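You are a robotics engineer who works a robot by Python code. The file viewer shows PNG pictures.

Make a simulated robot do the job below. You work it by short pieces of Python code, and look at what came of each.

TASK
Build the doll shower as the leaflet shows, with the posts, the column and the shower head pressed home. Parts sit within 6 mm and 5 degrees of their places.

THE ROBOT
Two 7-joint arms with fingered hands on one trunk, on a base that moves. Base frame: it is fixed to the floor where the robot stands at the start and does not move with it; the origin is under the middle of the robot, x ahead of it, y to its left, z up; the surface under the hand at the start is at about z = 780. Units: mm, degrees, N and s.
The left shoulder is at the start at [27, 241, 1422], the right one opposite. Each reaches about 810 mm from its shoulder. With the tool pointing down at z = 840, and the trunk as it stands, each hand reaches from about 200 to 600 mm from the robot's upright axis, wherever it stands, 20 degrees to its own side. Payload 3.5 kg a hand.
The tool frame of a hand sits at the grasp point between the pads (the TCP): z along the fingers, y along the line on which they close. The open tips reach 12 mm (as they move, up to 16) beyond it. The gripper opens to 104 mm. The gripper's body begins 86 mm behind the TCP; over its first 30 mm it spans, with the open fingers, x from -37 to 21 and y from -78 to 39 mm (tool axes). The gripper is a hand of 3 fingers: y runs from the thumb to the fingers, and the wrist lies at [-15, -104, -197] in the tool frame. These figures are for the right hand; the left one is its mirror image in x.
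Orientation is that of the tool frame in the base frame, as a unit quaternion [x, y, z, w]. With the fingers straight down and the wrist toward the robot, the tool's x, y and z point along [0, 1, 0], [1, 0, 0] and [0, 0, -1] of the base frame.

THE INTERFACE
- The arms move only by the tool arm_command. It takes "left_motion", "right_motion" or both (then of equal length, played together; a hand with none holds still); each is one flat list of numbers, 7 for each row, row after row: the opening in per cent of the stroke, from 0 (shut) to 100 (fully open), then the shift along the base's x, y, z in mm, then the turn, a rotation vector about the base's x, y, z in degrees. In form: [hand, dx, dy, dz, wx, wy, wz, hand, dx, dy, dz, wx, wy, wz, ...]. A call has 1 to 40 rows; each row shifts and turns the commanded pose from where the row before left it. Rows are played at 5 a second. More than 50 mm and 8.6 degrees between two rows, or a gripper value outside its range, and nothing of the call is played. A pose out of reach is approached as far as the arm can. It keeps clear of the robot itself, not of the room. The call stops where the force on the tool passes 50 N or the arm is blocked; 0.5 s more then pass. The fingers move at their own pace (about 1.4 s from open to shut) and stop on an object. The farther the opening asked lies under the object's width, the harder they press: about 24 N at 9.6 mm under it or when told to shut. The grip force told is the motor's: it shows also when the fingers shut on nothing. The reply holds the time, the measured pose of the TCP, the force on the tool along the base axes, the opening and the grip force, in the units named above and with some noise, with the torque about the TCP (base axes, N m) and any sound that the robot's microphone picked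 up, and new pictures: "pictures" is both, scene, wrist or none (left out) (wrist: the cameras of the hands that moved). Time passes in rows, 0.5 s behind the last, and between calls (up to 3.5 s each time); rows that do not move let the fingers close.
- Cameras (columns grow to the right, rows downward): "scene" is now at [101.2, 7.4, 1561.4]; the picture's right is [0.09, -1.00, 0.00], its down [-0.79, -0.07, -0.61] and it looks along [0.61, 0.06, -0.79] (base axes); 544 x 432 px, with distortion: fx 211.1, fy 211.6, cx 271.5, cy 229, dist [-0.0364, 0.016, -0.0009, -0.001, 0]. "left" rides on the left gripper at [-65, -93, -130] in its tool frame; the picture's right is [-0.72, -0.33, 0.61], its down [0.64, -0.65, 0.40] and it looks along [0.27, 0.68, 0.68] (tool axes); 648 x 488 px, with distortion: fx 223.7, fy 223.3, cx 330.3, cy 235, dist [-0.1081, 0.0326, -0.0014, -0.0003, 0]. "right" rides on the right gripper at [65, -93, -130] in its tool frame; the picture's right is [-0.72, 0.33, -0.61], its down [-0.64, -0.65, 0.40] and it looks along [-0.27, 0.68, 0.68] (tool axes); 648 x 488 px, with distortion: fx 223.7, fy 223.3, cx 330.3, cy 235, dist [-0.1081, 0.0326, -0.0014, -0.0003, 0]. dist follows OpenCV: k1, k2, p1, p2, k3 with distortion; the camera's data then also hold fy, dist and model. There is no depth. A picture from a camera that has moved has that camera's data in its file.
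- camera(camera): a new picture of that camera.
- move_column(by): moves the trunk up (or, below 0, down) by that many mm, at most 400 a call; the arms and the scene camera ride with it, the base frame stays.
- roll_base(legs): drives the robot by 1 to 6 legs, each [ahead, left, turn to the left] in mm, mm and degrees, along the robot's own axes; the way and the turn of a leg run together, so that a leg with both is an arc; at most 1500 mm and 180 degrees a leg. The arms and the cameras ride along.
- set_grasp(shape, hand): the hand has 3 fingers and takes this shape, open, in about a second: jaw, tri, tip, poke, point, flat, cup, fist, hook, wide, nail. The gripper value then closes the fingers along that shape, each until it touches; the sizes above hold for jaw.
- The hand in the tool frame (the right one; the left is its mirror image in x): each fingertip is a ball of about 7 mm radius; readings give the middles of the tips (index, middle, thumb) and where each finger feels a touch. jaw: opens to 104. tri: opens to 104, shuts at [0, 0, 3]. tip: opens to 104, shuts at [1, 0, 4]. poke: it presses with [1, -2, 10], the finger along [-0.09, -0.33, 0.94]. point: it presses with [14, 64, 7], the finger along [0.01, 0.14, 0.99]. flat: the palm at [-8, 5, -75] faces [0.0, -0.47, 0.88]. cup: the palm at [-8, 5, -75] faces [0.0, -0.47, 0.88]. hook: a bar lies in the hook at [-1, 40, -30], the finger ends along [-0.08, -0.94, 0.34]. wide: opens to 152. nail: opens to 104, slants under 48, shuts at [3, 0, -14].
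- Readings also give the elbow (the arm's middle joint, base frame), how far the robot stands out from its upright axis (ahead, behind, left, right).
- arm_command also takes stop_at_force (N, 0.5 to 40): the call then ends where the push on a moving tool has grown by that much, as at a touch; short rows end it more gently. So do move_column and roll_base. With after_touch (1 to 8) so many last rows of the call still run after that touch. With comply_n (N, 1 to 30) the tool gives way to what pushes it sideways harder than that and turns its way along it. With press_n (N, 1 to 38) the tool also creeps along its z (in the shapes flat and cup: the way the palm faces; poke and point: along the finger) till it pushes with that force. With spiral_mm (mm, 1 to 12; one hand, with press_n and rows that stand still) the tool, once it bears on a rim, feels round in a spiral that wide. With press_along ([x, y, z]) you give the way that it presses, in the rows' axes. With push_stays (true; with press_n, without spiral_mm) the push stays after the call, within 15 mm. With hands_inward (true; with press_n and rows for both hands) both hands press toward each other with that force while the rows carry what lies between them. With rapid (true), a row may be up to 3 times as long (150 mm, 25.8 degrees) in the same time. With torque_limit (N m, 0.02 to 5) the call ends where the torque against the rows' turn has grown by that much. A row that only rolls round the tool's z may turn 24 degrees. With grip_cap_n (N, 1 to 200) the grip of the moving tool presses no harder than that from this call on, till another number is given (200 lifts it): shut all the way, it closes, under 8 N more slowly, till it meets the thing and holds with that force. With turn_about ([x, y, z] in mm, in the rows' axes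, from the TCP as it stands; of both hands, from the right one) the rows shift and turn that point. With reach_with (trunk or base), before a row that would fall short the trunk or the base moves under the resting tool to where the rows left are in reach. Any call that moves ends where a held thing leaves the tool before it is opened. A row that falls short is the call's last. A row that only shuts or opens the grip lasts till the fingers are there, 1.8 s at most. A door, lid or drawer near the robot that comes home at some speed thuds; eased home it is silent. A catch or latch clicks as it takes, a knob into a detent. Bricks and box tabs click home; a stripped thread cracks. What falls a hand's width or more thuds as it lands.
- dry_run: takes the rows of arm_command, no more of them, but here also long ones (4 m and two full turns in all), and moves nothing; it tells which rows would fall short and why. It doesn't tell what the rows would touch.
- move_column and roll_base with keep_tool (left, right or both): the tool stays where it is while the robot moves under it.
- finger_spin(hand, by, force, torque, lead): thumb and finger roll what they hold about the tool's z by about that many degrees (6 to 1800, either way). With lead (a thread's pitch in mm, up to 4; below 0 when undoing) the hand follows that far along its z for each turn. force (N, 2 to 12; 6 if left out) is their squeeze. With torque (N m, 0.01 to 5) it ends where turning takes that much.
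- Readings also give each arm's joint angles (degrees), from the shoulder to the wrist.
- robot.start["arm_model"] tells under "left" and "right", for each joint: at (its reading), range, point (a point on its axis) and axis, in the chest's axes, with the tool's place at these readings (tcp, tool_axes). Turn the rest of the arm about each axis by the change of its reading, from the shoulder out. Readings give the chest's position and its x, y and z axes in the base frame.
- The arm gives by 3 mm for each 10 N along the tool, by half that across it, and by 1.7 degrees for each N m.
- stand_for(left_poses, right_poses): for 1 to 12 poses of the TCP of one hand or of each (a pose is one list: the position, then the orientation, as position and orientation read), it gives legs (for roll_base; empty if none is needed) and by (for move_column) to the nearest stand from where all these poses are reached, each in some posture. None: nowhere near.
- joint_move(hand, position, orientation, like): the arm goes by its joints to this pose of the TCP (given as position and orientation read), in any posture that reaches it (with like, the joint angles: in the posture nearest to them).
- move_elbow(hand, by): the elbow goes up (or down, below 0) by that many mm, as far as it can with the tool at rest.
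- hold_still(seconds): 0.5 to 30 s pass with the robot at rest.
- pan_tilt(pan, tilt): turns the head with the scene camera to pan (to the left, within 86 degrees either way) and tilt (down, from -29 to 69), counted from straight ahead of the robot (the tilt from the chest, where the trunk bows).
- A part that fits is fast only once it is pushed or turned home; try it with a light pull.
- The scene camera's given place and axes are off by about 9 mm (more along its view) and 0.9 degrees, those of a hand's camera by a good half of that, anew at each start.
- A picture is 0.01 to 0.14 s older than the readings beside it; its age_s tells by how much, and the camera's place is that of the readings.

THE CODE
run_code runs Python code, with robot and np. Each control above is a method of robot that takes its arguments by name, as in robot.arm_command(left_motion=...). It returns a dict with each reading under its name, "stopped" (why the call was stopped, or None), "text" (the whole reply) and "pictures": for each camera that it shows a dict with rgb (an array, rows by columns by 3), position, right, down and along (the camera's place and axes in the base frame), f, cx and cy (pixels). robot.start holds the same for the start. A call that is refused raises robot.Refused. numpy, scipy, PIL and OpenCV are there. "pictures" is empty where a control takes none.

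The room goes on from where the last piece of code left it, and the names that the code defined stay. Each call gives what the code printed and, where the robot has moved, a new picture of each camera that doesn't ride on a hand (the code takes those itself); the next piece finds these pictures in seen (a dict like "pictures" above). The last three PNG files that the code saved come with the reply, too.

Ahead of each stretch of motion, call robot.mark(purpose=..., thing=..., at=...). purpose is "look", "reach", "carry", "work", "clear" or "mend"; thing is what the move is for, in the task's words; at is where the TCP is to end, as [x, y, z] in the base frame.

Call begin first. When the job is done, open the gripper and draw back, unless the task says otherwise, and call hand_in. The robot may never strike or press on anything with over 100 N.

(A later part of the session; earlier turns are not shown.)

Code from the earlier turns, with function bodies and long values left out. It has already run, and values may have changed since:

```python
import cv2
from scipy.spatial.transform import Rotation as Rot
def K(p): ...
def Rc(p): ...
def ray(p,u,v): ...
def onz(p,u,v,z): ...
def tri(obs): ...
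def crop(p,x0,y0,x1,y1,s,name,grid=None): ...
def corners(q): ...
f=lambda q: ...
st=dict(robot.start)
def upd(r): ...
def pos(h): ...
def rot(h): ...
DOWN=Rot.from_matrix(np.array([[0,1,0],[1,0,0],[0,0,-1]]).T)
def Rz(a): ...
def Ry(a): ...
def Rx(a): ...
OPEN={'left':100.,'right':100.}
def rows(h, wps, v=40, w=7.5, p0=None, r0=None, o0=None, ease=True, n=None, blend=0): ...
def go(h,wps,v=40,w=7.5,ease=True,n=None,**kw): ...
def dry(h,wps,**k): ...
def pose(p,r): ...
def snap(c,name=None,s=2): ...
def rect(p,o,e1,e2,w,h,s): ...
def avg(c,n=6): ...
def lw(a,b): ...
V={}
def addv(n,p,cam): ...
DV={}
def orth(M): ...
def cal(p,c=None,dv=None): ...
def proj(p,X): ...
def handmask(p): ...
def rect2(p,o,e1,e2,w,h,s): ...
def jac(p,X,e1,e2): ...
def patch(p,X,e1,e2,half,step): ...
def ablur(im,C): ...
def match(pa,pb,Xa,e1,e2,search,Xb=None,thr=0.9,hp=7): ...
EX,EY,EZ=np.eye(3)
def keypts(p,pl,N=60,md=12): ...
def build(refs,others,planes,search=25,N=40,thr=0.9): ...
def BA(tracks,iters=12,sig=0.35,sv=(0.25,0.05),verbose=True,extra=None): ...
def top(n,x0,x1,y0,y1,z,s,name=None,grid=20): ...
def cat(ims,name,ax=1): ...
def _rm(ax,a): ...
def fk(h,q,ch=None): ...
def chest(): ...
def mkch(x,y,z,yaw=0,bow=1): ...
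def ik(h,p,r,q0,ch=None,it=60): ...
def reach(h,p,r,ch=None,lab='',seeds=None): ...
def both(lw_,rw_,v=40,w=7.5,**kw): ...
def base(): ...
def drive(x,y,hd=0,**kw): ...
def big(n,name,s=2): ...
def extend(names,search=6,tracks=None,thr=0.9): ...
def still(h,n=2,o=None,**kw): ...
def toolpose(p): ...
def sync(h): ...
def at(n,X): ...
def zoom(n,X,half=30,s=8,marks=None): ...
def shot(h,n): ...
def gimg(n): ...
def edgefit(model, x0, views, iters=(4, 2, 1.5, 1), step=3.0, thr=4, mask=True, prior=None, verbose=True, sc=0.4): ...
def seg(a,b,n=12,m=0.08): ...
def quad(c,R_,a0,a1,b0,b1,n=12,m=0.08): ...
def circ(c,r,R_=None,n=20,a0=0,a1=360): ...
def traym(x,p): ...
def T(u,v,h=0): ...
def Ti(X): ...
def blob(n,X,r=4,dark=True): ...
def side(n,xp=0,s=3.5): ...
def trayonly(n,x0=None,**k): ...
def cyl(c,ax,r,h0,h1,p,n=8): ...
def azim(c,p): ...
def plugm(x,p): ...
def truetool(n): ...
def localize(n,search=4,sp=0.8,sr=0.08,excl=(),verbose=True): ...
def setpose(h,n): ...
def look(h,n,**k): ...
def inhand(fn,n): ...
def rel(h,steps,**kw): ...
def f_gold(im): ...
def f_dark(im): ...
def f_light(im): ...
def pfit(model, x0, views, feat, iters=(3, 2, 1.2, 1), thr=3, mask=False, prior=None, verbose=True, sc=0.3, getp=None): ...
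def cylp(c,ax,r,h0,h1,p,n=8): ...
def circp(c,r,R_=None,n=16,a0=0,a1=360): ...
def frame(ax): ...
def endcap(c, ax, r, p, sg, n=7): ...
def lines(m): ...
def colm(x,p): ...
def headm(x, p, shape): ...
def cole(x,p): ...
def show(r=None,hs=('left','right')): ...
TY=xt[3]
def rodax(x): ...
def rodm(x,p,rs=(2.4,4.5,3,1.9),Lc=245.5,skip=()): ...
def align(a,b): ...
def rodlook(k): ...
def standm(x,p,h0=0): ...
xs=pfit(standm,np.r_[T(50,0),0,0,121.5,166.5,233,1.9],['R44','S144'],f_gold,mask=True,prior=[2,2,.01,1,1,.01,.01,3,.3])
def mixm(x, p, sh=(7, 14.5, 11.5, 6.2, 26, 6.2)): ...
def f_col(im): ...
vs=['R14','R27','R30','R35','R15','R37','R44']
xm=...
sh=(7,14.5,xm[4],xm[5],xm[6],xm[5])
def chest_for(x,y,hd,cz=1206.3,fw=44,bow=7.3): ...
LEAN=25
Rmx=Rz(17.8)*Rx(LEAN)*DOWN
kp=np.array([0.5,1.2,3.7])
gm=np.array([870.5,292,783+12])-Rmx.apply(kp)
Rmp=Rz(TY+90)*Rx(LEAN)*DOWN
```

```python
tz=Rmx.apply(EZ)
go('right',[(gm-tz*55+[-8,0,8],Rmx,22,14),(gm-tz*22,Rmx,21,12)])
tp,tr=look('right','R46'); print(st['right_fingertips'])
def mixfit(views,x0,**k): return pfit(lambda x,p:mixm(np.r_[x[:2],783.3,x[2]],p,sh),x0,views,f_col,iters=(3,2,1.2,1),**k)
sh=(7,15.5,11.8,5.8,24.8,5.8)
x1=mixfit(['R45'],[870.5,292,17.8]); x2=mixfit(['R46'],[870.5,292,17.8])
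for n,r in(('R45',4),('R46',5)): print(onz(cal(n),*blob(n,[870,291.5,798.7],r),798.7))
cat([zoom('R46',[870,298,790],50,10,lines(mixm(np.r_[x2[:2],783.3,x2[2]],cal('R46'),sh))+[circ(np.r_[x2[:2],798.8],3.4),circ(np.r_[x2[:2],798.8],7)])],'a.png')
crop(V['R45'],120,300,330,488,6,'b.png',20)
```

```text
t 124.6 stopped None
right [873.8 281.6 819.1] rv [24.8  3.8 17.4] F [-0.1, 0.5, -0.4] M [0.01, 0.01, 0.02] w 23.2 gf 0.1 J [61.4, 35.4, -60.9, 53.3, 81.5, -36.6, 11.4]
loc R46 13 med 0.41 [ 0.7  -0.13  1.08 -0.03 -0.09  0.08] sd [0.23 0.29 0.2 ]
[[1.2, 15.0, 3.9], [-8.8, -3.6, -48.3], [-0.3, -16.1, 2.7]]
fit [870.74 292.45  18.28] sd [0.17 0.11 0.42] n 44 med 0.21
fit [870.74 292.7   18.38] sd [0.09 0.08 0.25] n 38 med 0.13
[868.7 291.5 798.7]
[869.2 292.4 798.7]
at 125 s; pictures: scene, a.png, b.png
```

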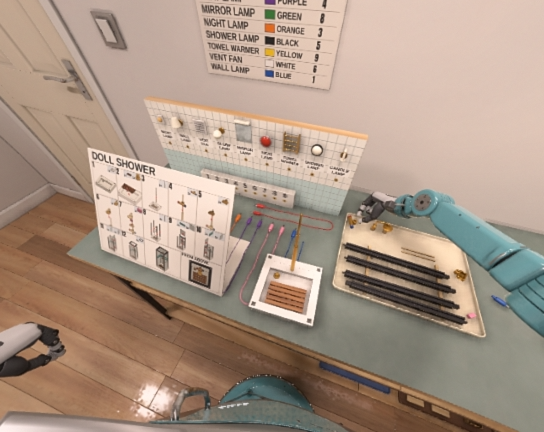

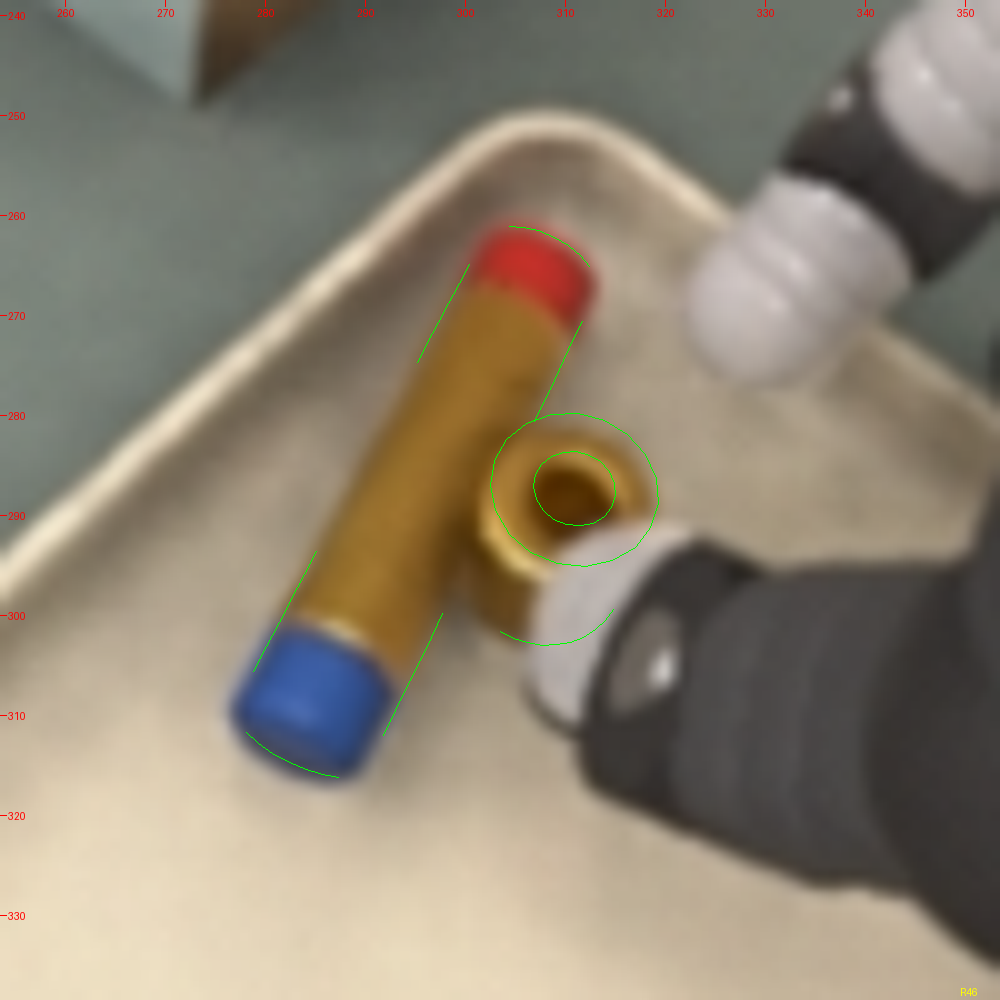

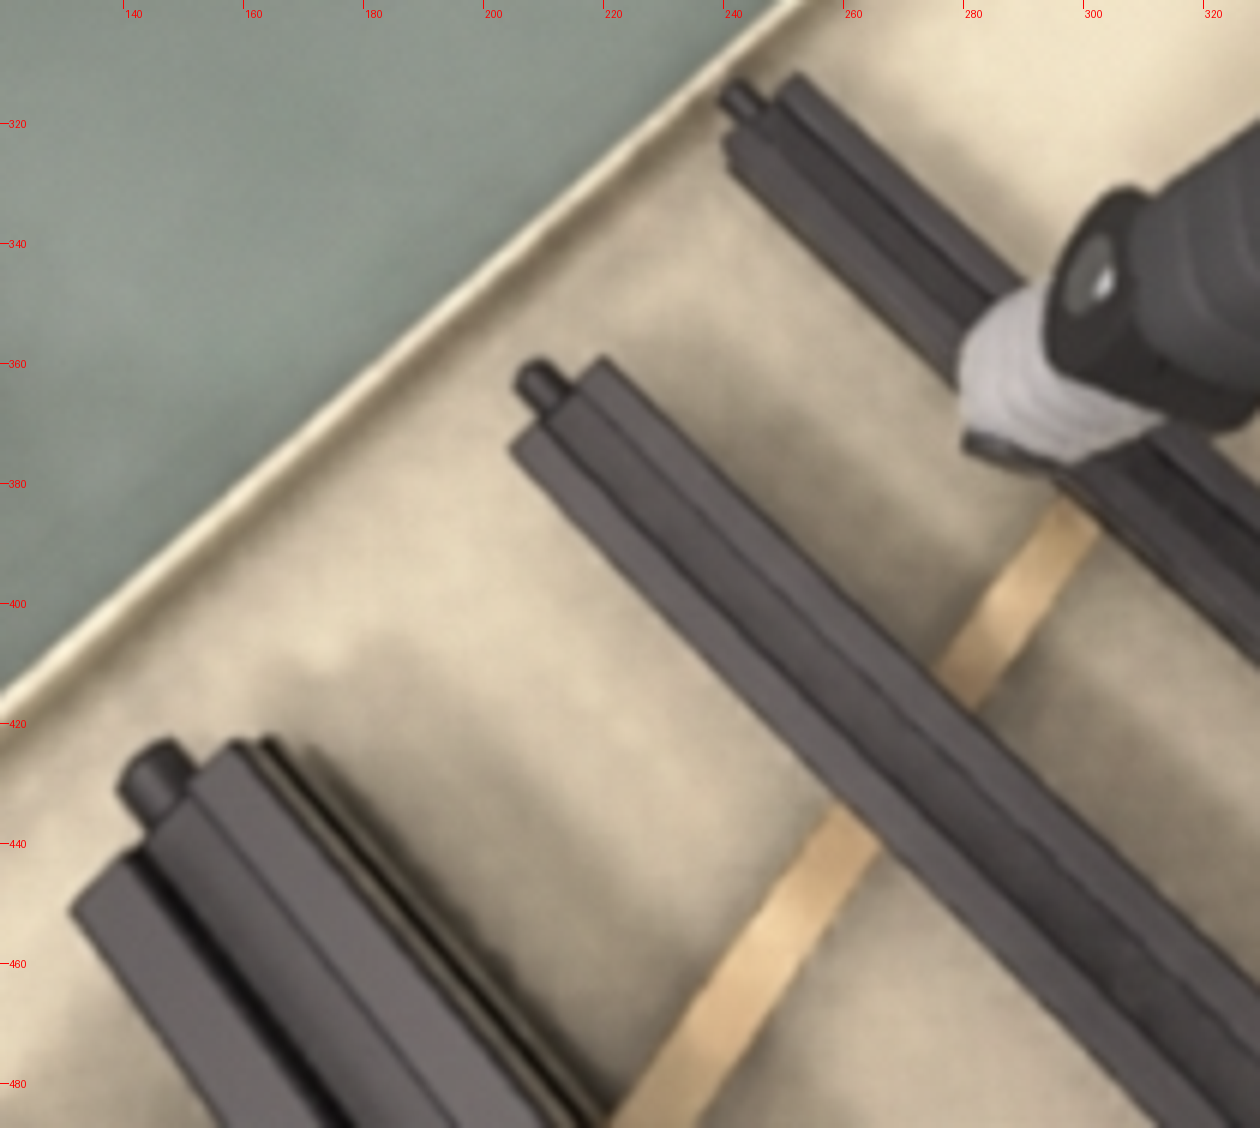

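```python
Rmx=Rz(18.3)*Rx(LEAN)*DOWN; kp=np.array([0.9,0.7,3.7])
gm=np.array([870.3,292.5,783.3+11.2])-Rmx.apply(kp)
go('right',[(gm,Rmx,21)],v=4,ease=False,stop_at_force=2.5)
shot('right','R47')
cat([zoom('R47',[870,298,790],50,10)],'a.png')
```

```text
t 126.2 stopped None
right [870.5 288.1 799.7] rv [24.9  3.9 18.4] F [0.2, -0.6, 0.3] M [0.03, -0.04, 0.03] w 20.7 gf 0.0 J [60.2, 32.2, -59.9, 48.5, 83.6, -35.3, 6.0]
at 126 s; pictures: scene, a.png
```

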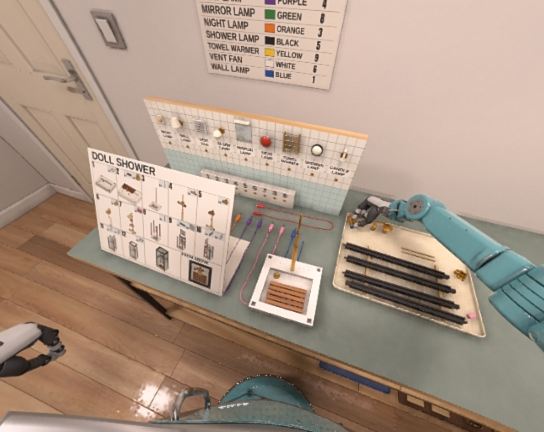

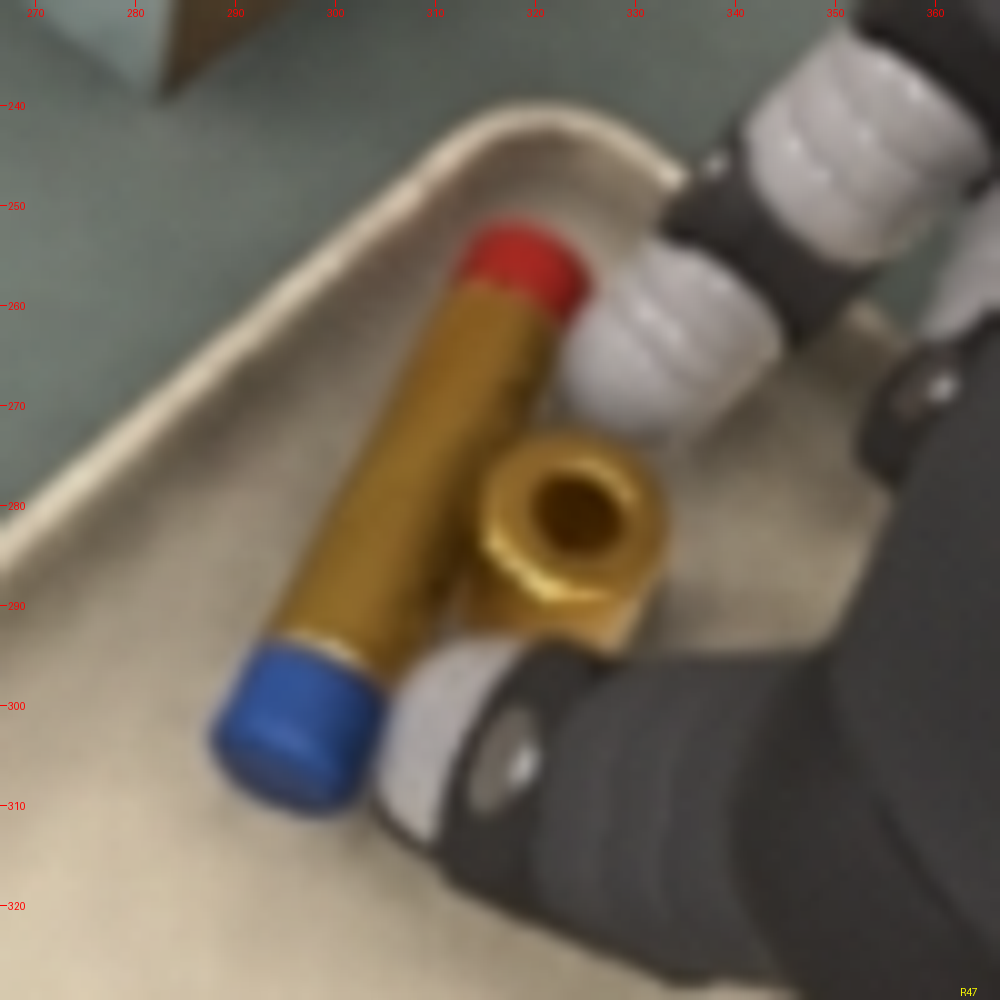

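```python
def mixm2(x,p,sh):
    R_=Rz(x[3]) if len(x)==4 else Rot.from_rotvec(np.radians([x[4],x[5],0]))*Rz(x[3]); c=np.array(x[:3]); ex,ey_,ez=R_.as_matrix().T
    ro,H,off,rb,Lh,hb=sh; b=c+ey_*off+ez*hb
    return cylp(b,ex,rb,-Lh+2,Lh-2,p,14)+[endcap(b+ex*Lh,ex,rb-.5,p,1),endcap(b-ex*Lh,ex,rb-.5,p,-1)]
tp,tr=toolpose(V['R47']); print(tp,gm)
localize('R47'); tp,tr=truetool('R47'); print(tp)
X=onz(cal('R47'),324.3,281,797.3); print(X,tr.inv().apply(X-tp))
print(tri([(cal('R47'),324.3,281),(cal('R46'),310.3,288.6),(cal('R35'),*blob('R35',[870,291.5,797.5],5)),(cal('R27'),*blob('R27',[870,291.5,797.5],5)),(cal('R15'),89.5,140.5)]))
```

```text
[869.4 288.7 798.3] [870.4 290.  797.5]
loc R47 8 med 0.2 [ 0.11 -0.79  0.15  0.05  0.01 -0.01] sd [0.3  0.29 0.56]
[870.1 289.2 798.8]
[870.  292.1 797.3] [1.9 0.9 2.5]
(array([870.7, 292.6, 796.7]), array([0.4, 0.3, 0.5, 0.6, 0.2]))
at 126 s; pictures: none, as the robot has not moved
```

```python
rel('right',[[0,0.2,-0.9],[0,0.2,-0.9]],stop_at_force=3)
still('right',3,o=0,grip_cap_n=10)
shot('right','R48')
robot.mark(purpose='carry',thing='mixer',at=list(T(50,0,130)))
rel('right',[[0,0,4],[0,-1,8],[-2,-1,10]])
shot('right','R49')
cat([zoom(n,(315,282),40,9) for n in('R48','R49')],'a.png')
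```

```text
t 127.0 stopped None
right [870.1 289.7 798.1] rv [24.9  3.9 18.4] F [0.1, 0.2, -0.9] M [0.05, 0.0, 0.03] w 20.7 gf 0.0 J [60.1, 32.0, -59.8, 48.1, 83.7, -35.3, 5.6]
t 128.7 stopped None
right [870.1 289.7 798. ] rv [24.9  3.9 18.4] F [0.0, 0.1, -1.2] M [0.0, -0.02, 0.03] w 8.4 gf 4.6 J [60.1, 32.0, -59.8, 48.1, 83.7, -35.3, 5.6]
  touch right [[2.0, 6.6, 4.8], None, [1.4, -7.8, 4.7]] tips [[1.1, 11.9, 4.1], [-8.2, -2.9, -56.4], [-0.4, -13.1, 3.3]]
t 129.7 stopped None
right [867.7 286.3 818.8] rv [24.7  3.9 18.5] F [0.5, -0.3, -0.2] M [0.0, -0.03, 0.02] w 9.5 gf 4.1 J [60.9, 35.4, -60.6, 54.5, 80.6, -36.9, 11.7]
  touch right [[1.9, 7.4, 4.9], None, [1.6, -8.4, 4.3]] tips [[1.3, 10.6, 4.1], [-8.2, -2.9, -56.4], [0.4, -14.3, 3.5]]
at 130 s; pictures: scene, a.png
```

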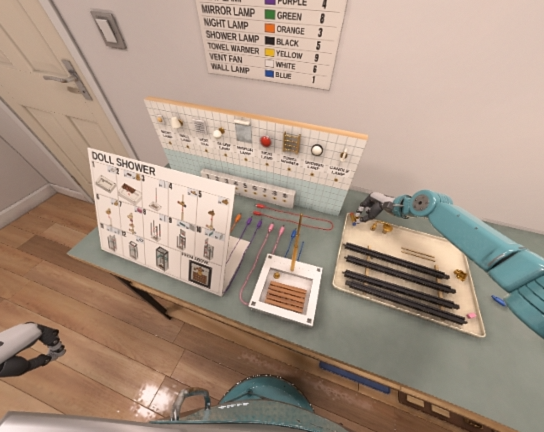

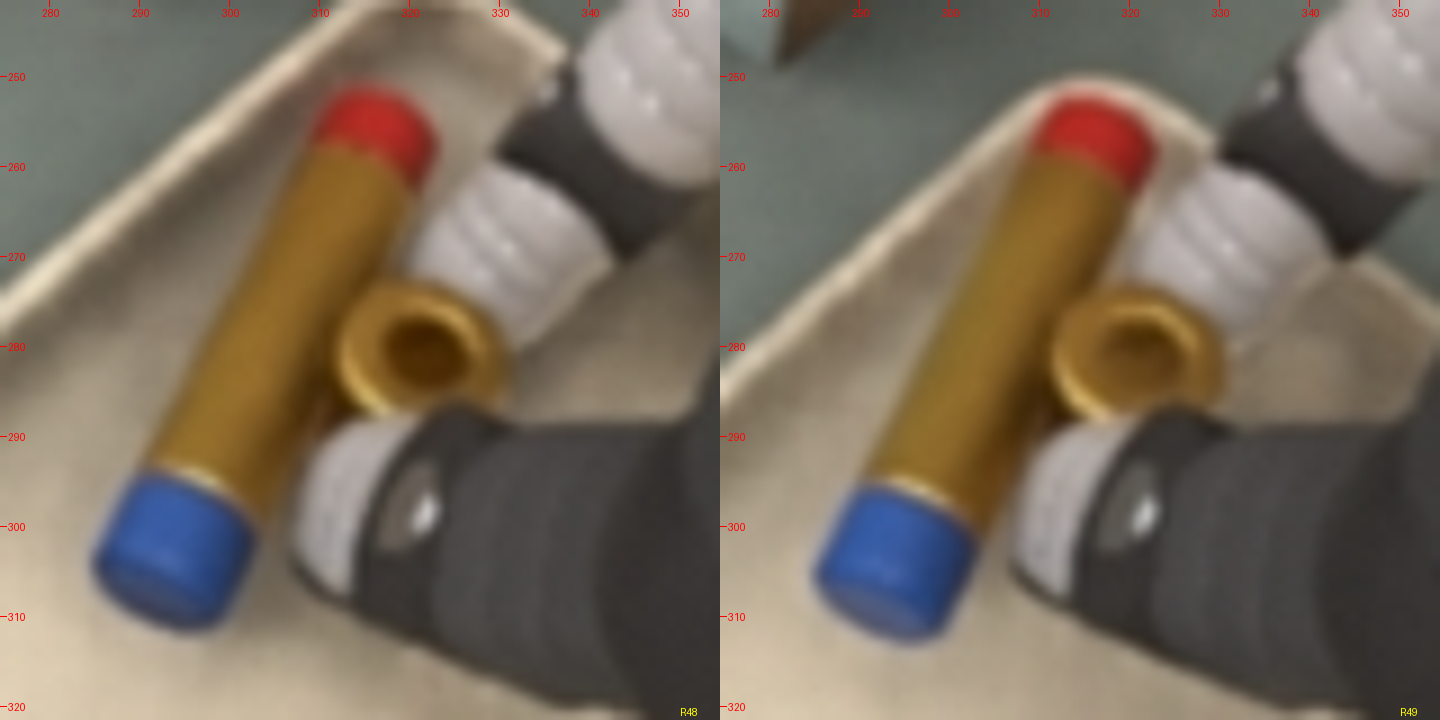

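```python
localize('R48'); tp,tr=truetool('R48'); print(tp)
x48=pfit(lambda x,p:mixm2(np.r_[x[:2],783.1,x[2]],p,sh),[870,294,18.3],['R48'],f_col,iters=(3,2,1.2,1))
X=onz(cal('R48'),321.8,280.7,797.0); print(X,tr.inv().apply(X-tp))
Rm_t=tr.inv()*Rz(x48[2])      # mixer frame in tool
zt=tr.inv().apply(X-tp)
tp,tr=truetool('R49'); p=cal('R49'); d=ray(p,321.0,281.5); X=p['position']+d*((tp+tr.apply(zt)-p['position'])@d); ringtop=tr.inv().apply(X-tp); print(ringtop)
ctop=xs[:3]+rodax(xs)*xs[7]; print(ctop)
Rgoal=align(EZ,rodax(xs))*Rz(TY+90)*Rm_t.inv()
g0=ctop+[0,0,14+22]-Rgoal.apply(ringtop)
sync('right')
wp=[([845,285,900],Rz(8)*rot('right'),None,22),([720,350,1070],Rz(45)*rot('right'),None,30),(g0+[10,-8,8],Rgoal,None,25),(g0,Rgoal,None,10)]
x=dry('right',[(a,b) for a,b,_,_ in wp])
if 'every row' in x['text']:
    go('right',wp,w=6)
    look('right','R50'); addv('S150',snap('scene'),'scene'); localize('S150')
    big('R50','a.png'); cat([zoom('R50',(315,282),40,9),zoom('S150',ctop,30,12)],'b.png')
```

```text
loc R48 9 med 0.2 [-0.53 -0.1  -0.24  0.02 -0.02 -0.02] sd [0.3  0.29 0.56]
[869.9 289.1 797.4]
fit [868.5  293.54  19.7 ] sd [0.16 0.08 0.3 ] n 34 med 0.3
[868.  293.3 797. ] [ 4.  -0.4  2.3]
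[ 4.1 -1.1  2.8]
[ 601.2  433.2 1034. ]
every row is in reach
right fingertips at the last pose, as now bent (base frame): [[604.0, 446.0, 1068.0], [638.0, 436.0, 1119.0], [607.0, 422.0, 1069.0]]
t 134.0 stopped None
right [ 606.9  435.7 1072.8] rv [18.1 20.8 93.2] F [0.3, 0.6, -0.1] M [-0.01, -0.01, 0.04] w 10.0 gf 4.5 J [83.4, 25.2, -60.1, 85.0, 107.3, -83.9, -10.4]
  touch right [[2.8, 7.0, 5.5], None, [3.0, -7.8, 4.1]] tips [[1.3, 10.6, 4.1], [-8.2, -2.9, -56.4], [1.0, -13.2, 3.5]]
loc R50 80 med 0.21 [ 0.59 -1.2   0.11 -0.07 -0.05  0.01] sd [0.4  0.31 0.19]
loc S150 356 med 0.09 [-0.11  0.18  0.17  0.03 -0.01  0.  ] sd [0.2 0.2 0.1]
at 134 s; pictures: scene, a.png, b.png
```

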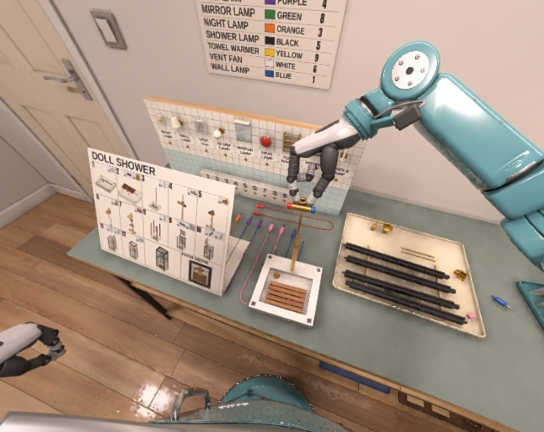

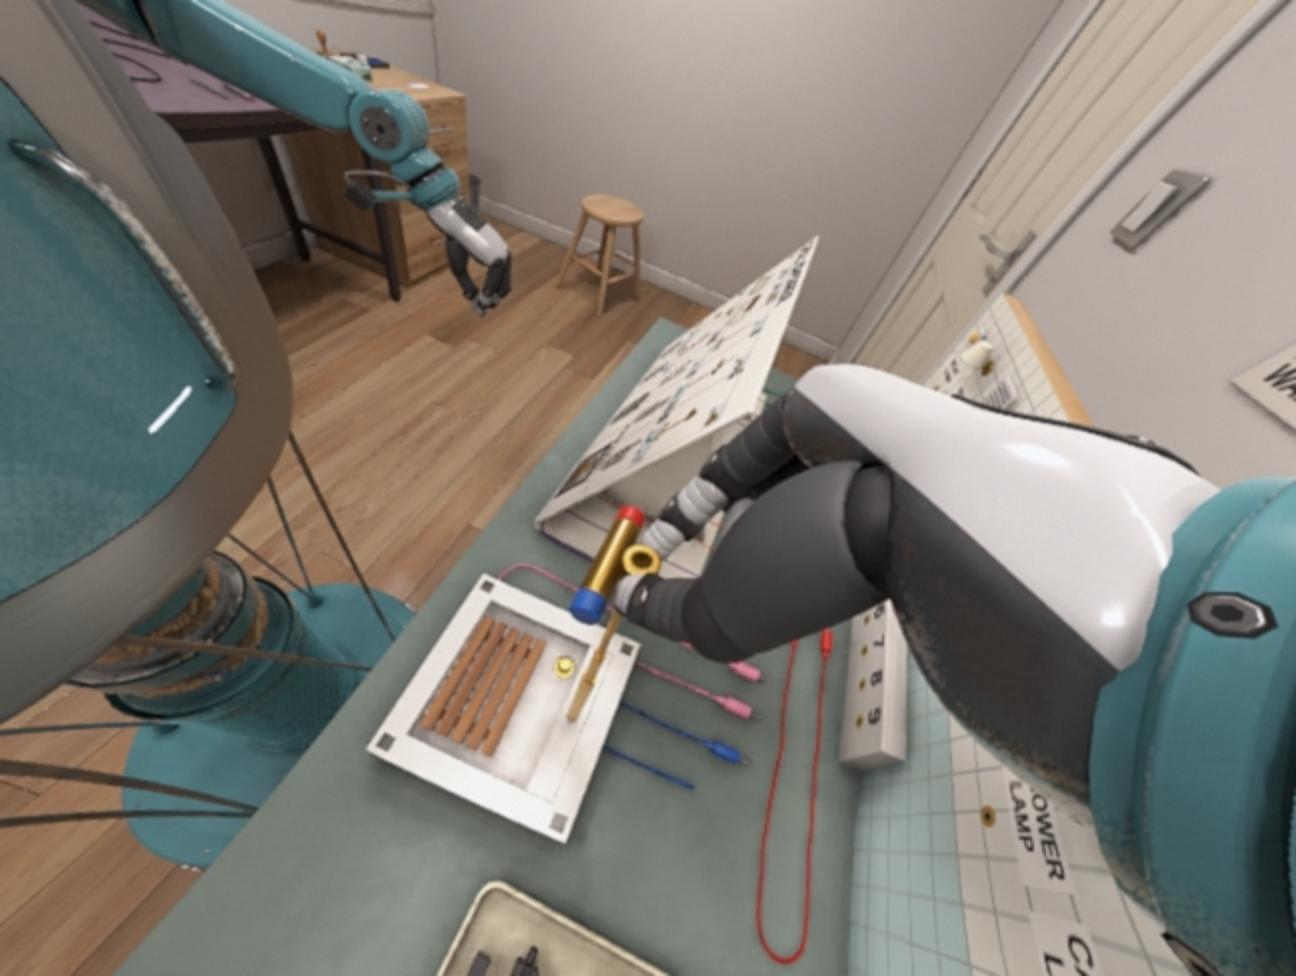

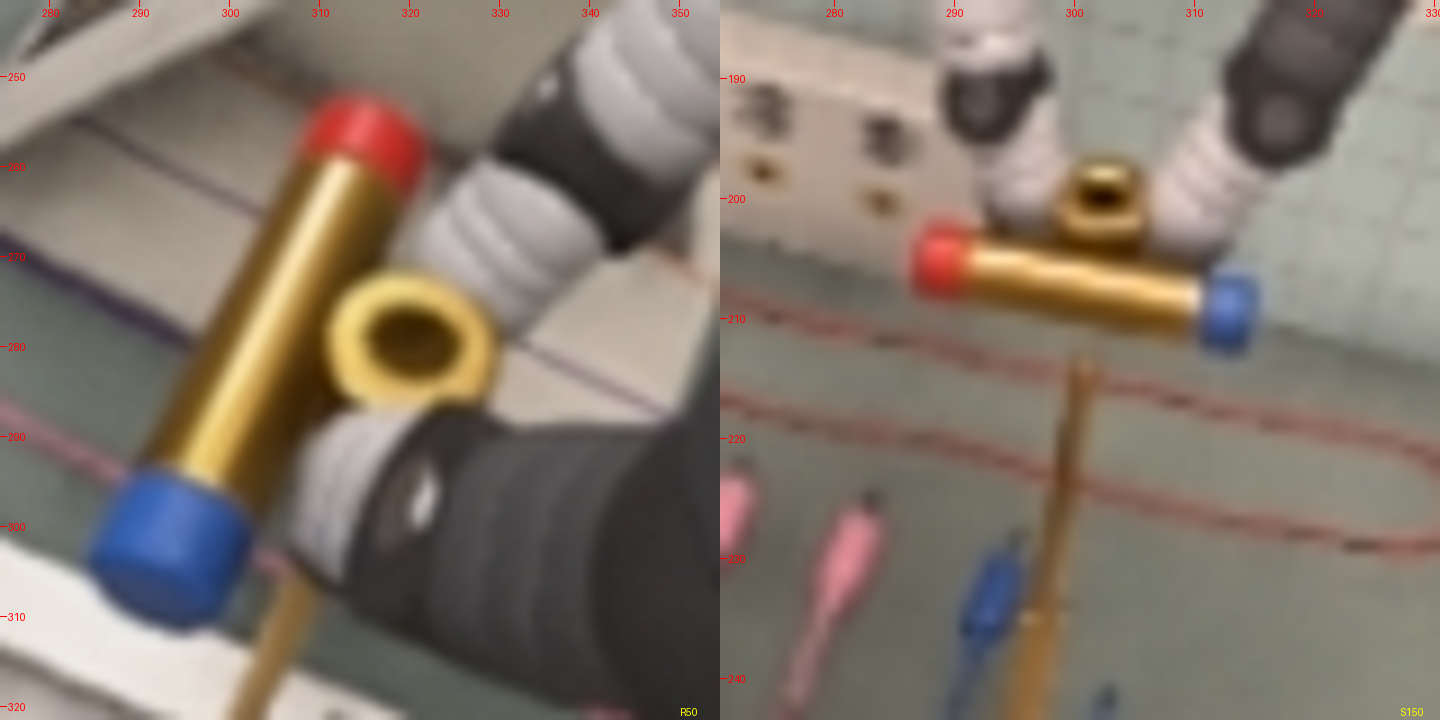

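```python
localize('S145')
def stand2(x,p,n=None):
    o=np.array(x[:3]); ax=rodax(x)
    return cylp(o,ax,4.5,4,118,p,20)+cylp(o,ax,3,125,163,p,10)+cylp(o,ax,1.75,170,226,p,20)
def mk(n,poly=None):
    m=handmask(V[n])
    if poly is not None: cv2.fillPoly(m,[np.array(poly)],0)
    return m
xs2=pfit(stand2,xs[:5],['R44','S144','S145','R50','S150'],f_gold,mask={'R44':mk('R44'),'R50':mk('R50',[[270,240],[340,240],[340,306],[270,306]])},prior=[2,2,.01,1,1]); print(Ti(xs2[:3]),xs2[:3]+rodax(xs2)*231.5)
print('top',tri([(cal('R44'),215.8,258),(cal('S150'),301,214)]))
rt,res=tri([(cal('R50'),320.2,279.4),(cal('S150'),302.5,199.4)]); print('ring top',rt,res)
tp,tr=setpose('right','R50'); print('in tool',tr.inv().apply(rt-tp))
xb=pfit(lambda x,p:mixm2(x,p,sh),np.r_[rt-[0,0,14],96,0,0],['R50','S150'],f_col,iters=(2,1.2,1),prior=[2,2,2,3,3,3])
Rb=Rot.from_rotvec(np.radians([xb[4],xb[5],0]))*Rz(xb[3]); bc=xb[:3]+Rb.apply([0,sh[2],sh[5]]); print('bar centre',bc,'dir',Rb.apply(EX)*100,'ring top rel. bar',Rz(-96).apply(rt-bc))
cat([zoom('R50',(315,290),40,9,lines(mixm2(xb,cal('R50'),sh)+stand2(xs2,cal('R50')))),zoom('S150',ctop,30,12,lines(mixm2(xb,cal('S150'),sh)+stand2(xs2,cal('S150'))))],'b.png')
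```

```text
loc S145 416 med 0.09 [-0.19  0.2   0.14  0.03 -0.01  0.  ] sd [0.2  0.2  0.09]
fit [603.18 429.19 802.78  -0.55   0.94] sd [0.19 0.17 0.01 0.06 0.06] n 351 med 0.23
[50.4  0.  -0. ] [ 601.   433.  1034.2]
top (array([ 600.5,  432.2, 1034.4]), array([0.2, 0.2]))
ring top [ 600.8  434.8 1072.2] [0.2 0.2]
in tool [ 6.1 -1.1  1.6]
fit [ 601.74  435.62 1056.55   97.17    0.51   -0.47] sd [0.29 0.17 0.62 0.39 0.66 2.82] n 59 med 0.21
bar centre [ 590.   434.1 1062.2] dir [-12.5  99.2   0.8] ring top rel. bar [ -0.5 -10.8   9.9]
at 134 s; pictures: b.png
```

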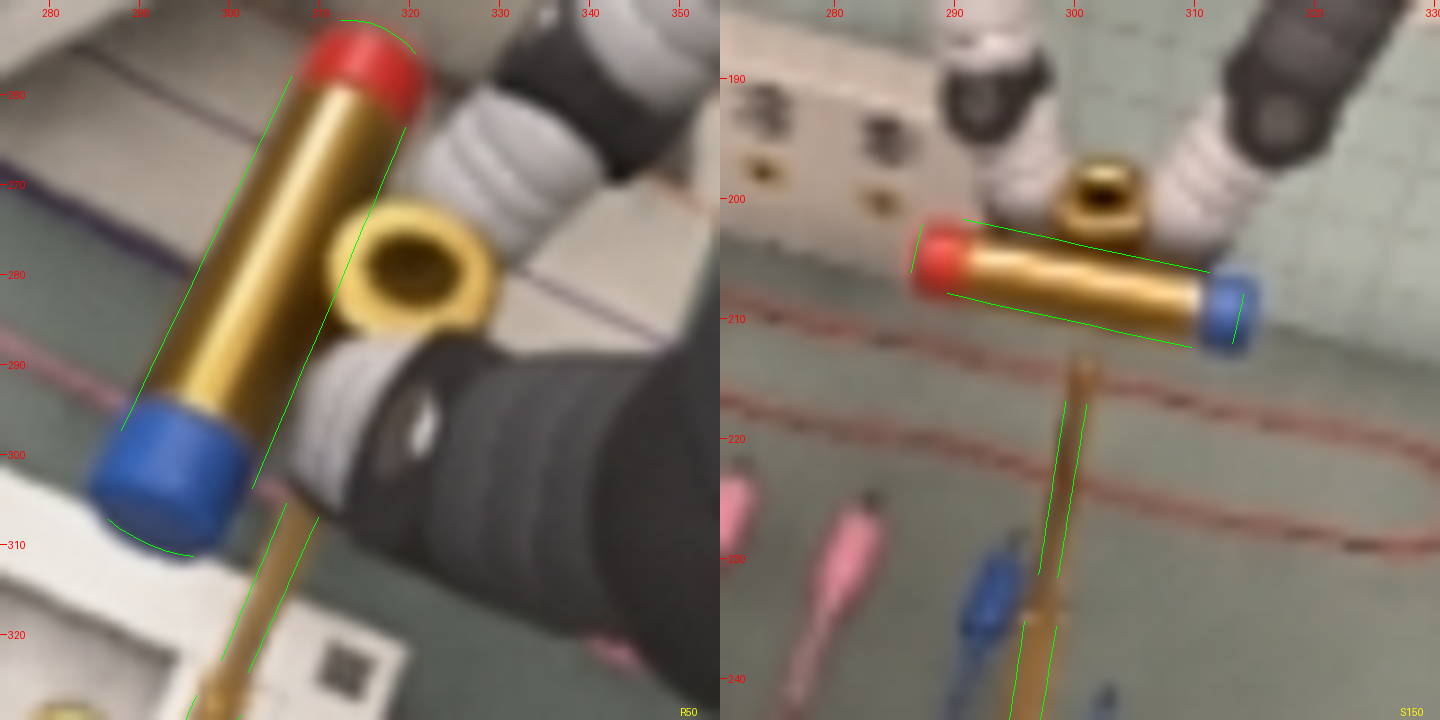

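```python
cax=rodax(xs2); ctop=np.array([600.8,432.7,1034.3])
def colpt(h): return ctop+cax*(h-231.5)
Rw=Rz(97.2)*Rx(-6)   # bar side (+y of the mixer frame) lower
print('ring axis',Rw.apply(EZ)*100)
Rm_t=tr.inv()*Rw; ringtop=tr.inv().apply(rt-tp); ringbot=ringtop-Rm_t.apply([0,0,14])
Rgoal=align(EZ,cax)*Rz(TY+90)*Rm_t.inv()
go('right',[(colpt(231.5+8)-Rgoal.apply(ringbot),Rgoal,None,6),(colpt(231.5+2.5)-Rgoal.apply(ringbot),Rgoal,None,4)],w=2.5)
def twolook(k,h='right'):
    n=('R%d' if h=='right' else 'L%d')%k; tp,tr=look(h,n); s='S%d'%(k+100); addv(s,snap('scene'),'scene'); localize(s); return n,s,tp,tr
n,s,tp,tr=twolook(51)
cat([zoom(n,(315,285),25,14,[tp+tr.apply(ringtop),tp+tr.apply(ringbot),np.array([colpt(200),ctop])]),zoom(s,ctop,18,20,[tp+tr.apply(ringtop),tp+tr.apply(ringbot),np.array([colpt(200),ctop])])],'b.png')
print(tp+tr.apply(ringbot)-ctop)
```

```text
ring axis [-10.4  -1.3  99.5]
t 135.6 stopped None
right [ 607.2  433.8 1050.8] rv [21.3 25.7 91.2] F [0.1, 0.1, -0.3] M [0.04, -0.01, -0.01] w 10.0 gf 4.0 J [80.7, 24.4, -60.6, 81.3, 108.6, -84.7, -11.0]
  touch right [[2.5, 7.3, 5.4], None, [2.5, -7.7, 4.1]] tips [[1.3, 10.6, 4.1], [-8.2, -2.9, -56.4], [1.0, -13.2, 3.5]]
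loc R51 69 med 0.16 [ 0.41  0.64  0.44 -0.07 -0.    0.08] sd [0.43 0.39 0.26]
loc S151 360 med 0.09 [-0.2   0.16  0.16  0.03 -0.01 -0.  ] sd [0.2 0.2 0.1]
[0.6 0.3 2.4]
at 136 s; pictures: scene, b.png
```

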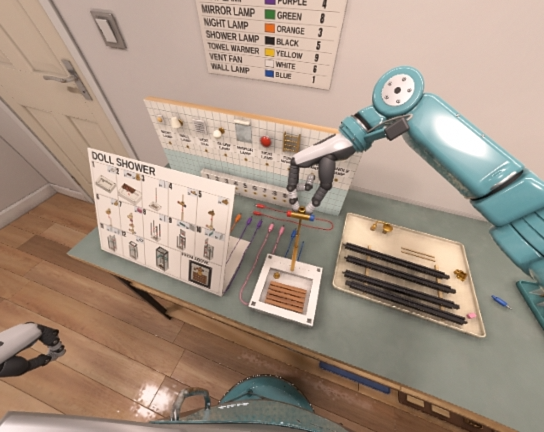

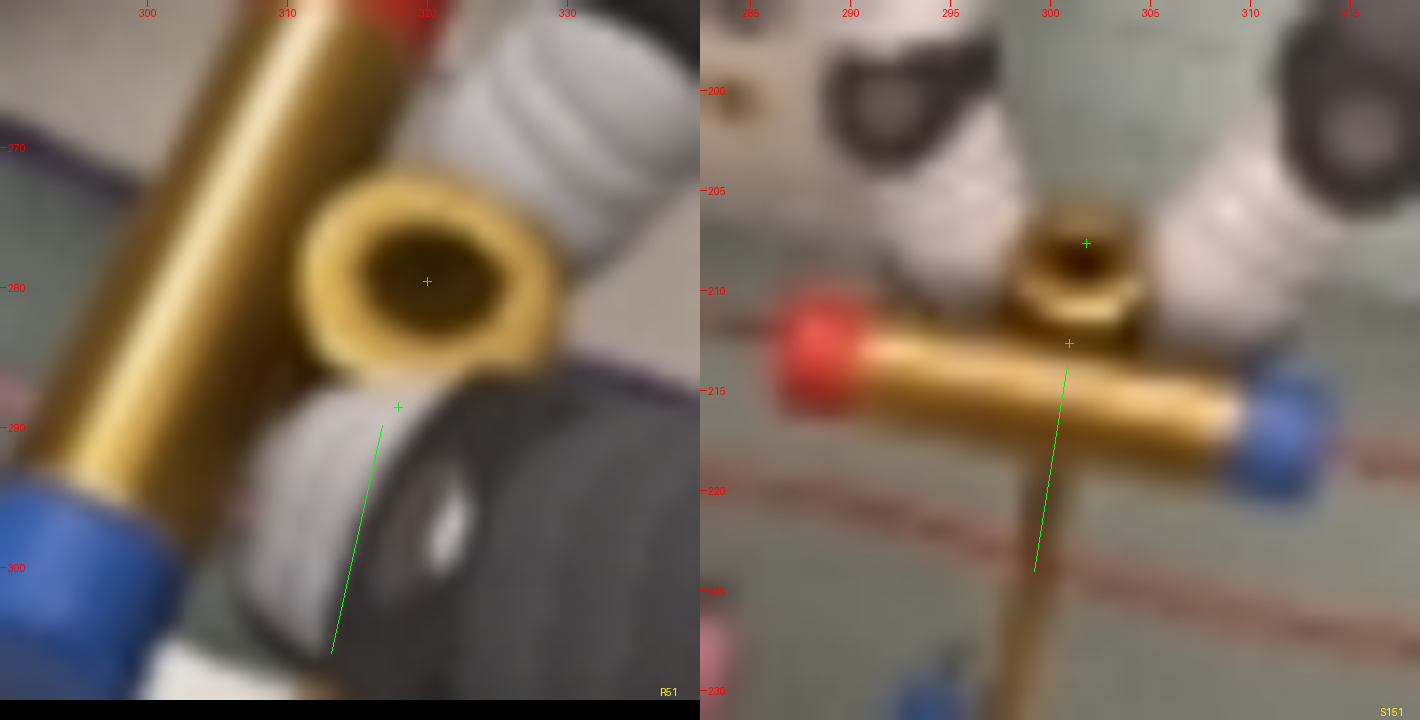

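```python
robot.mark(purpose='work',thing='mixer',at=list(colpt(121.5)-Rgoal.apply(ringbot)))
rel('right',[[-0.3,-0.7,-1]]+[-cax*2]*4+[-cax*4]*3,stop_at_force=2)
n,s,tp,tr=twolook(52)
cat([zoom(n,(318,280),25,14,[tp+tr.apply(ringtop),tp+tr.apply(ringbot),np.array([colpt(200),ctop])]),zoom(s,ctop,18,20,[tp+tr.apply(ringtop),tp+tr.apply(ringbot),np.array([colpt(200),ctop])])],'b.png')
print(tp+tr.apply(ringbot)-ctop)
```

```text
t 137.7 stopped None
right [ 606.5  430.6 1028.8] rv [21.3 25.7 91.2] F [0.0, -0.3, -0.6] M [0.04, 0.02, 0.01] w 10.0 gf 5.2 J [78.3, 25.0, -61.0, 81.9, 107.4, -83.4, -12.4]
  touch right [[2.9, 6.7, 5.1], None, [3.1, -7.8, 3.4]] tips [[1.3, 10.6, 4.1], [-8.2, -2.9, -56.4], [1.0, -13.2, 3.5]]
loc R52 68 med 0.18 [ 1.21 -0.06  0.01 -0.05 -0.03  0.06] sd [0.36 0.34 0.2 ]
loc S152 355 med 0.09 [-0.15  0.13  0.26  0.03 -0.02 -0.  ] sd [0.2 0.2 0.1]
[ -0.5  -1.5 -18.5]
at 138 s; pictures: scene, b.png
```

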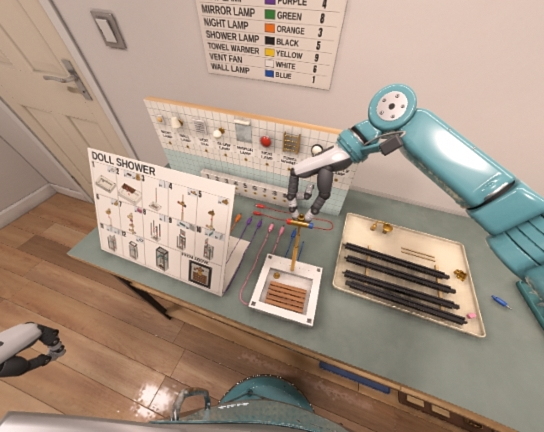

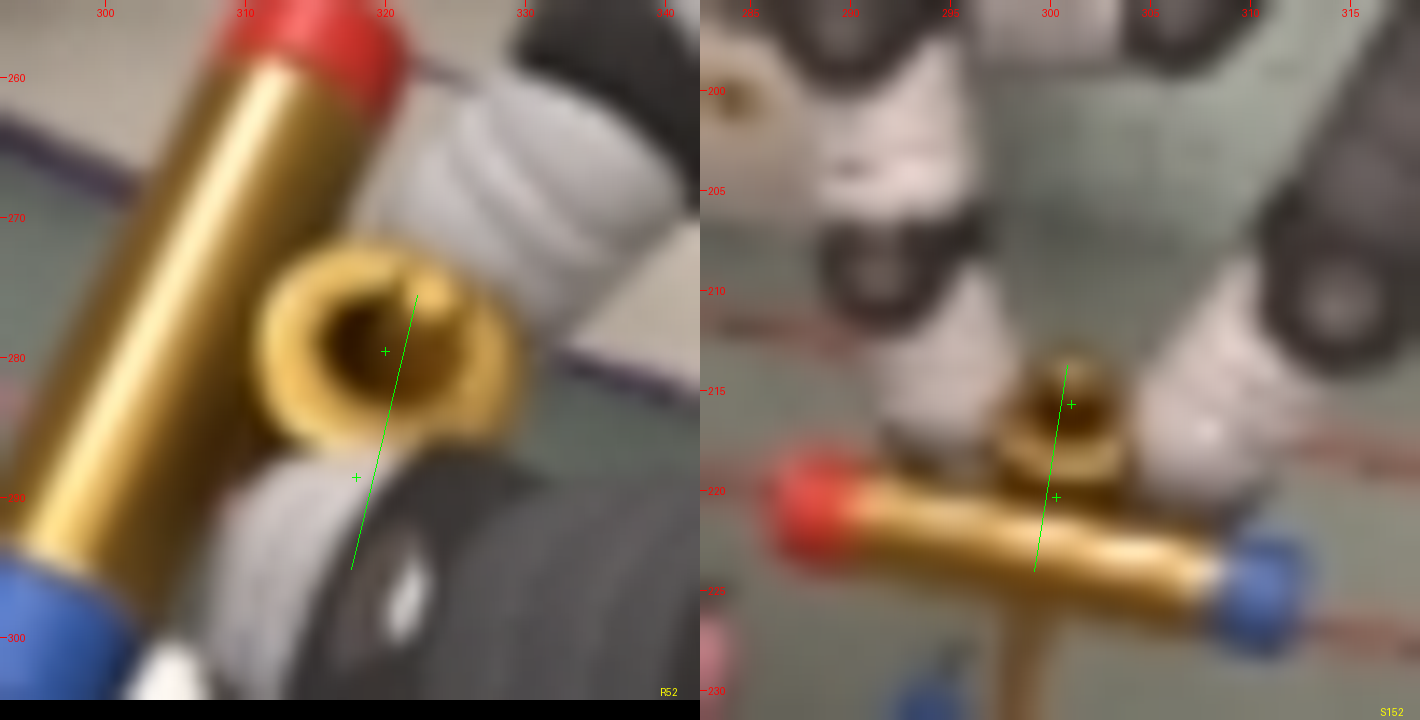

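```python
d0=Rz(TY).apply([0.7,1.4,0])
rel('right',[d0-cax*3]+[-cax*8]*4+[-cax*6],stop_at_force=2.5)
n,s,tp,tr=twolook(53)
rb=tp+tr.apply(ringbot); print(rb-colpt(rb[2]-802.8),rb[2]-802.8)
cat([zoom(n,(318,280),25,14,[tp+tr.apply(ringtop),tp+tr.apply(ringbot),np.array([colpt(150),ctop])]),zoom(s,rb,18,20,[tp+tr.apply(ringtop),tp+tr.apply(ringbot),np.array([colpt(120),ctop])])],'b.png')
```

```text
t 139.7 stopped None
right [607.7 432.6 987.9] rv [21.3 25.7 91.2] F [0.4, 0.7, -0.1] M [-0.01, 0.01, -0.03] w 10.0 gf 4.6 J [75.1, 25.0, -63.4, 80.5, 106.0, -80.2, -16.3]
  touch right [[2.7, 6.9, 5.6], None, [2.4, -7.1, 4.0]] tips [[1.3, 10.6, 4.1], [-8.2, -2.9, -56.4], [1.0, -13.2, 3.5]]
loc R53 61 med 0.18 [ 0.44 -0.31 -0.37 -0.08 -0.05 -0.11] sd [0.35 0.41 0.21]
loc S153 364 med 0.09 [ 0.01  0.08  0.16  0.03 -0.02 -0.  ] sd [0.2 0.2 0.1]
[ 0.4  0.3 -0. ] 172.16762271063305
at 140 s; pictures: scene, b.png
```

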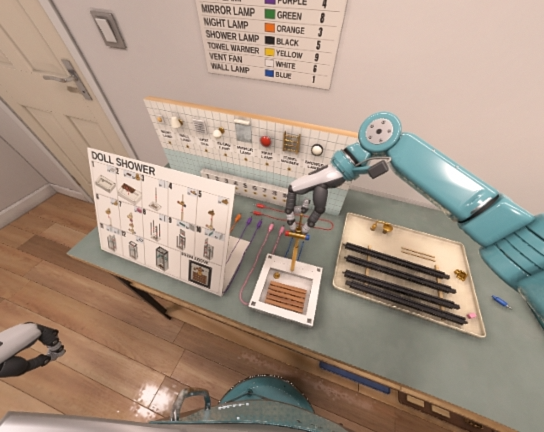

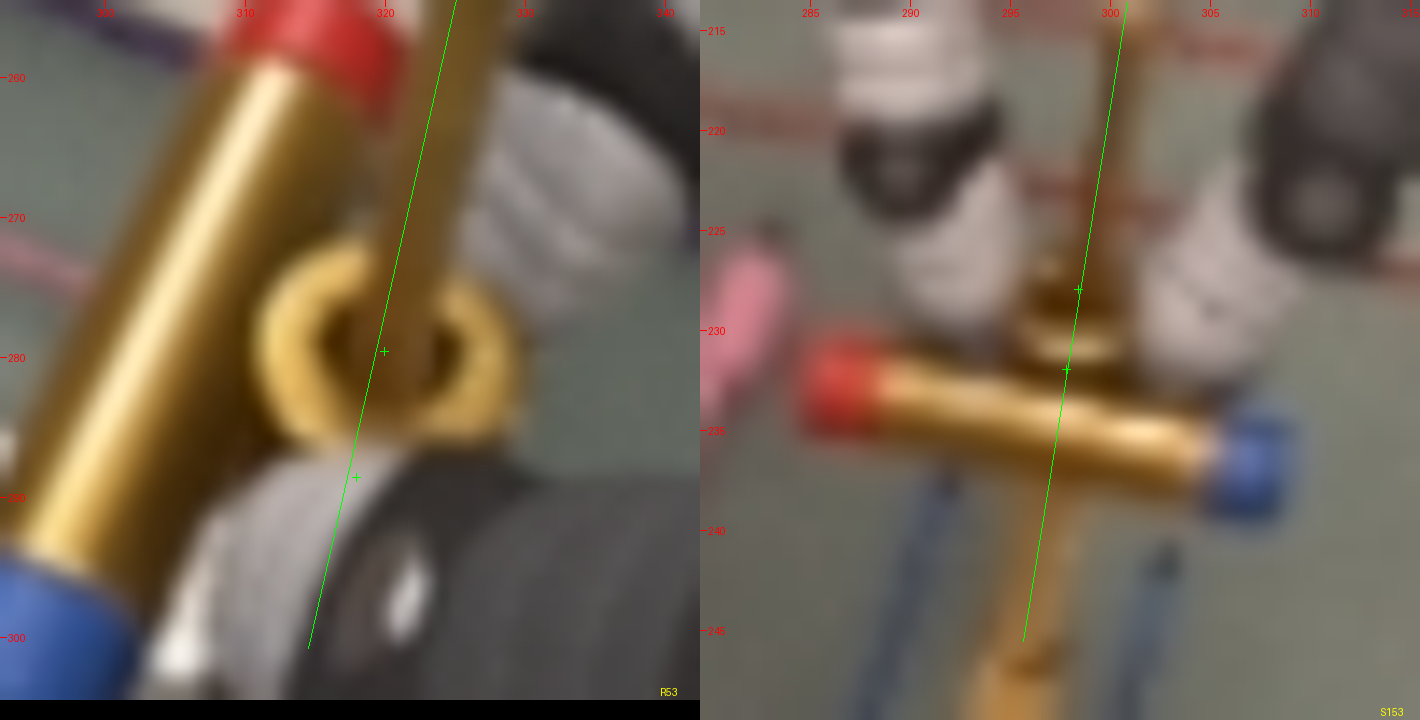

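```python
rel('right',[-cax*2.5]*5+[-cax*6]*5+[-cax*2]*6,stop_at_force=2.5)
n,s,tp,tr=twolook(54)
rb=tp+tr.apply(ringbot); print(rb-colpt(rb[2]-802.8),rb[2]-802.8)
cat([zoom(n,(315,282),35,10,[tp+tr.apply(ringtop),np.array([colpt(100),ctop])]),zoom(s,rb,18,20,[tp+tr.apply(ringtop),tp+tr.apply(ringbot),np.array([colpt(100),ctop])])],'b.png')
```

```text
t 143.8 stopped stopped in row 16 (right hand): the force on the tool changed by as much as was asked; the commanded pose now lies on the row's line, as far along as the tool got
right [608.5 431.9 934.7] rv [21.3 25.7 91.2] F [0.0, -0.5, -0.3] M [0.02, 0.02, 0.03] w 8.3 gf 4.4 J [70.1, 24.2, -64.5, 77.6, 103.2, -77.5, -21.4]
  !! stopped in row 16 (right hand): the force on the tool changed by as much as was asked; the commanded pose now lies on the row's line, as far along as the tool got
  touch right [[1.1, 5.6, 5.3], None, [3.3, -6.7, 3.6]] tips [[1.5, 9.9, 3.6], [-7.6, -3.1, -56.9], [1.0, -13.2, 3.5]]
loc R54 63 med 0.2 [ 0.97 -0.76  0.8  -0.1  -0.07  0.06] sd [0.24 0.29 0.11]
loc S154 374 med 0.09 [-0.21  0.06  0.12  0.02 -0.01  0.  ] sd [0.2 0.2 0.1]
[ 0.2  1.3 -0. ] 120.73284717952527
at 144 s; pictures: scene, b.png
```

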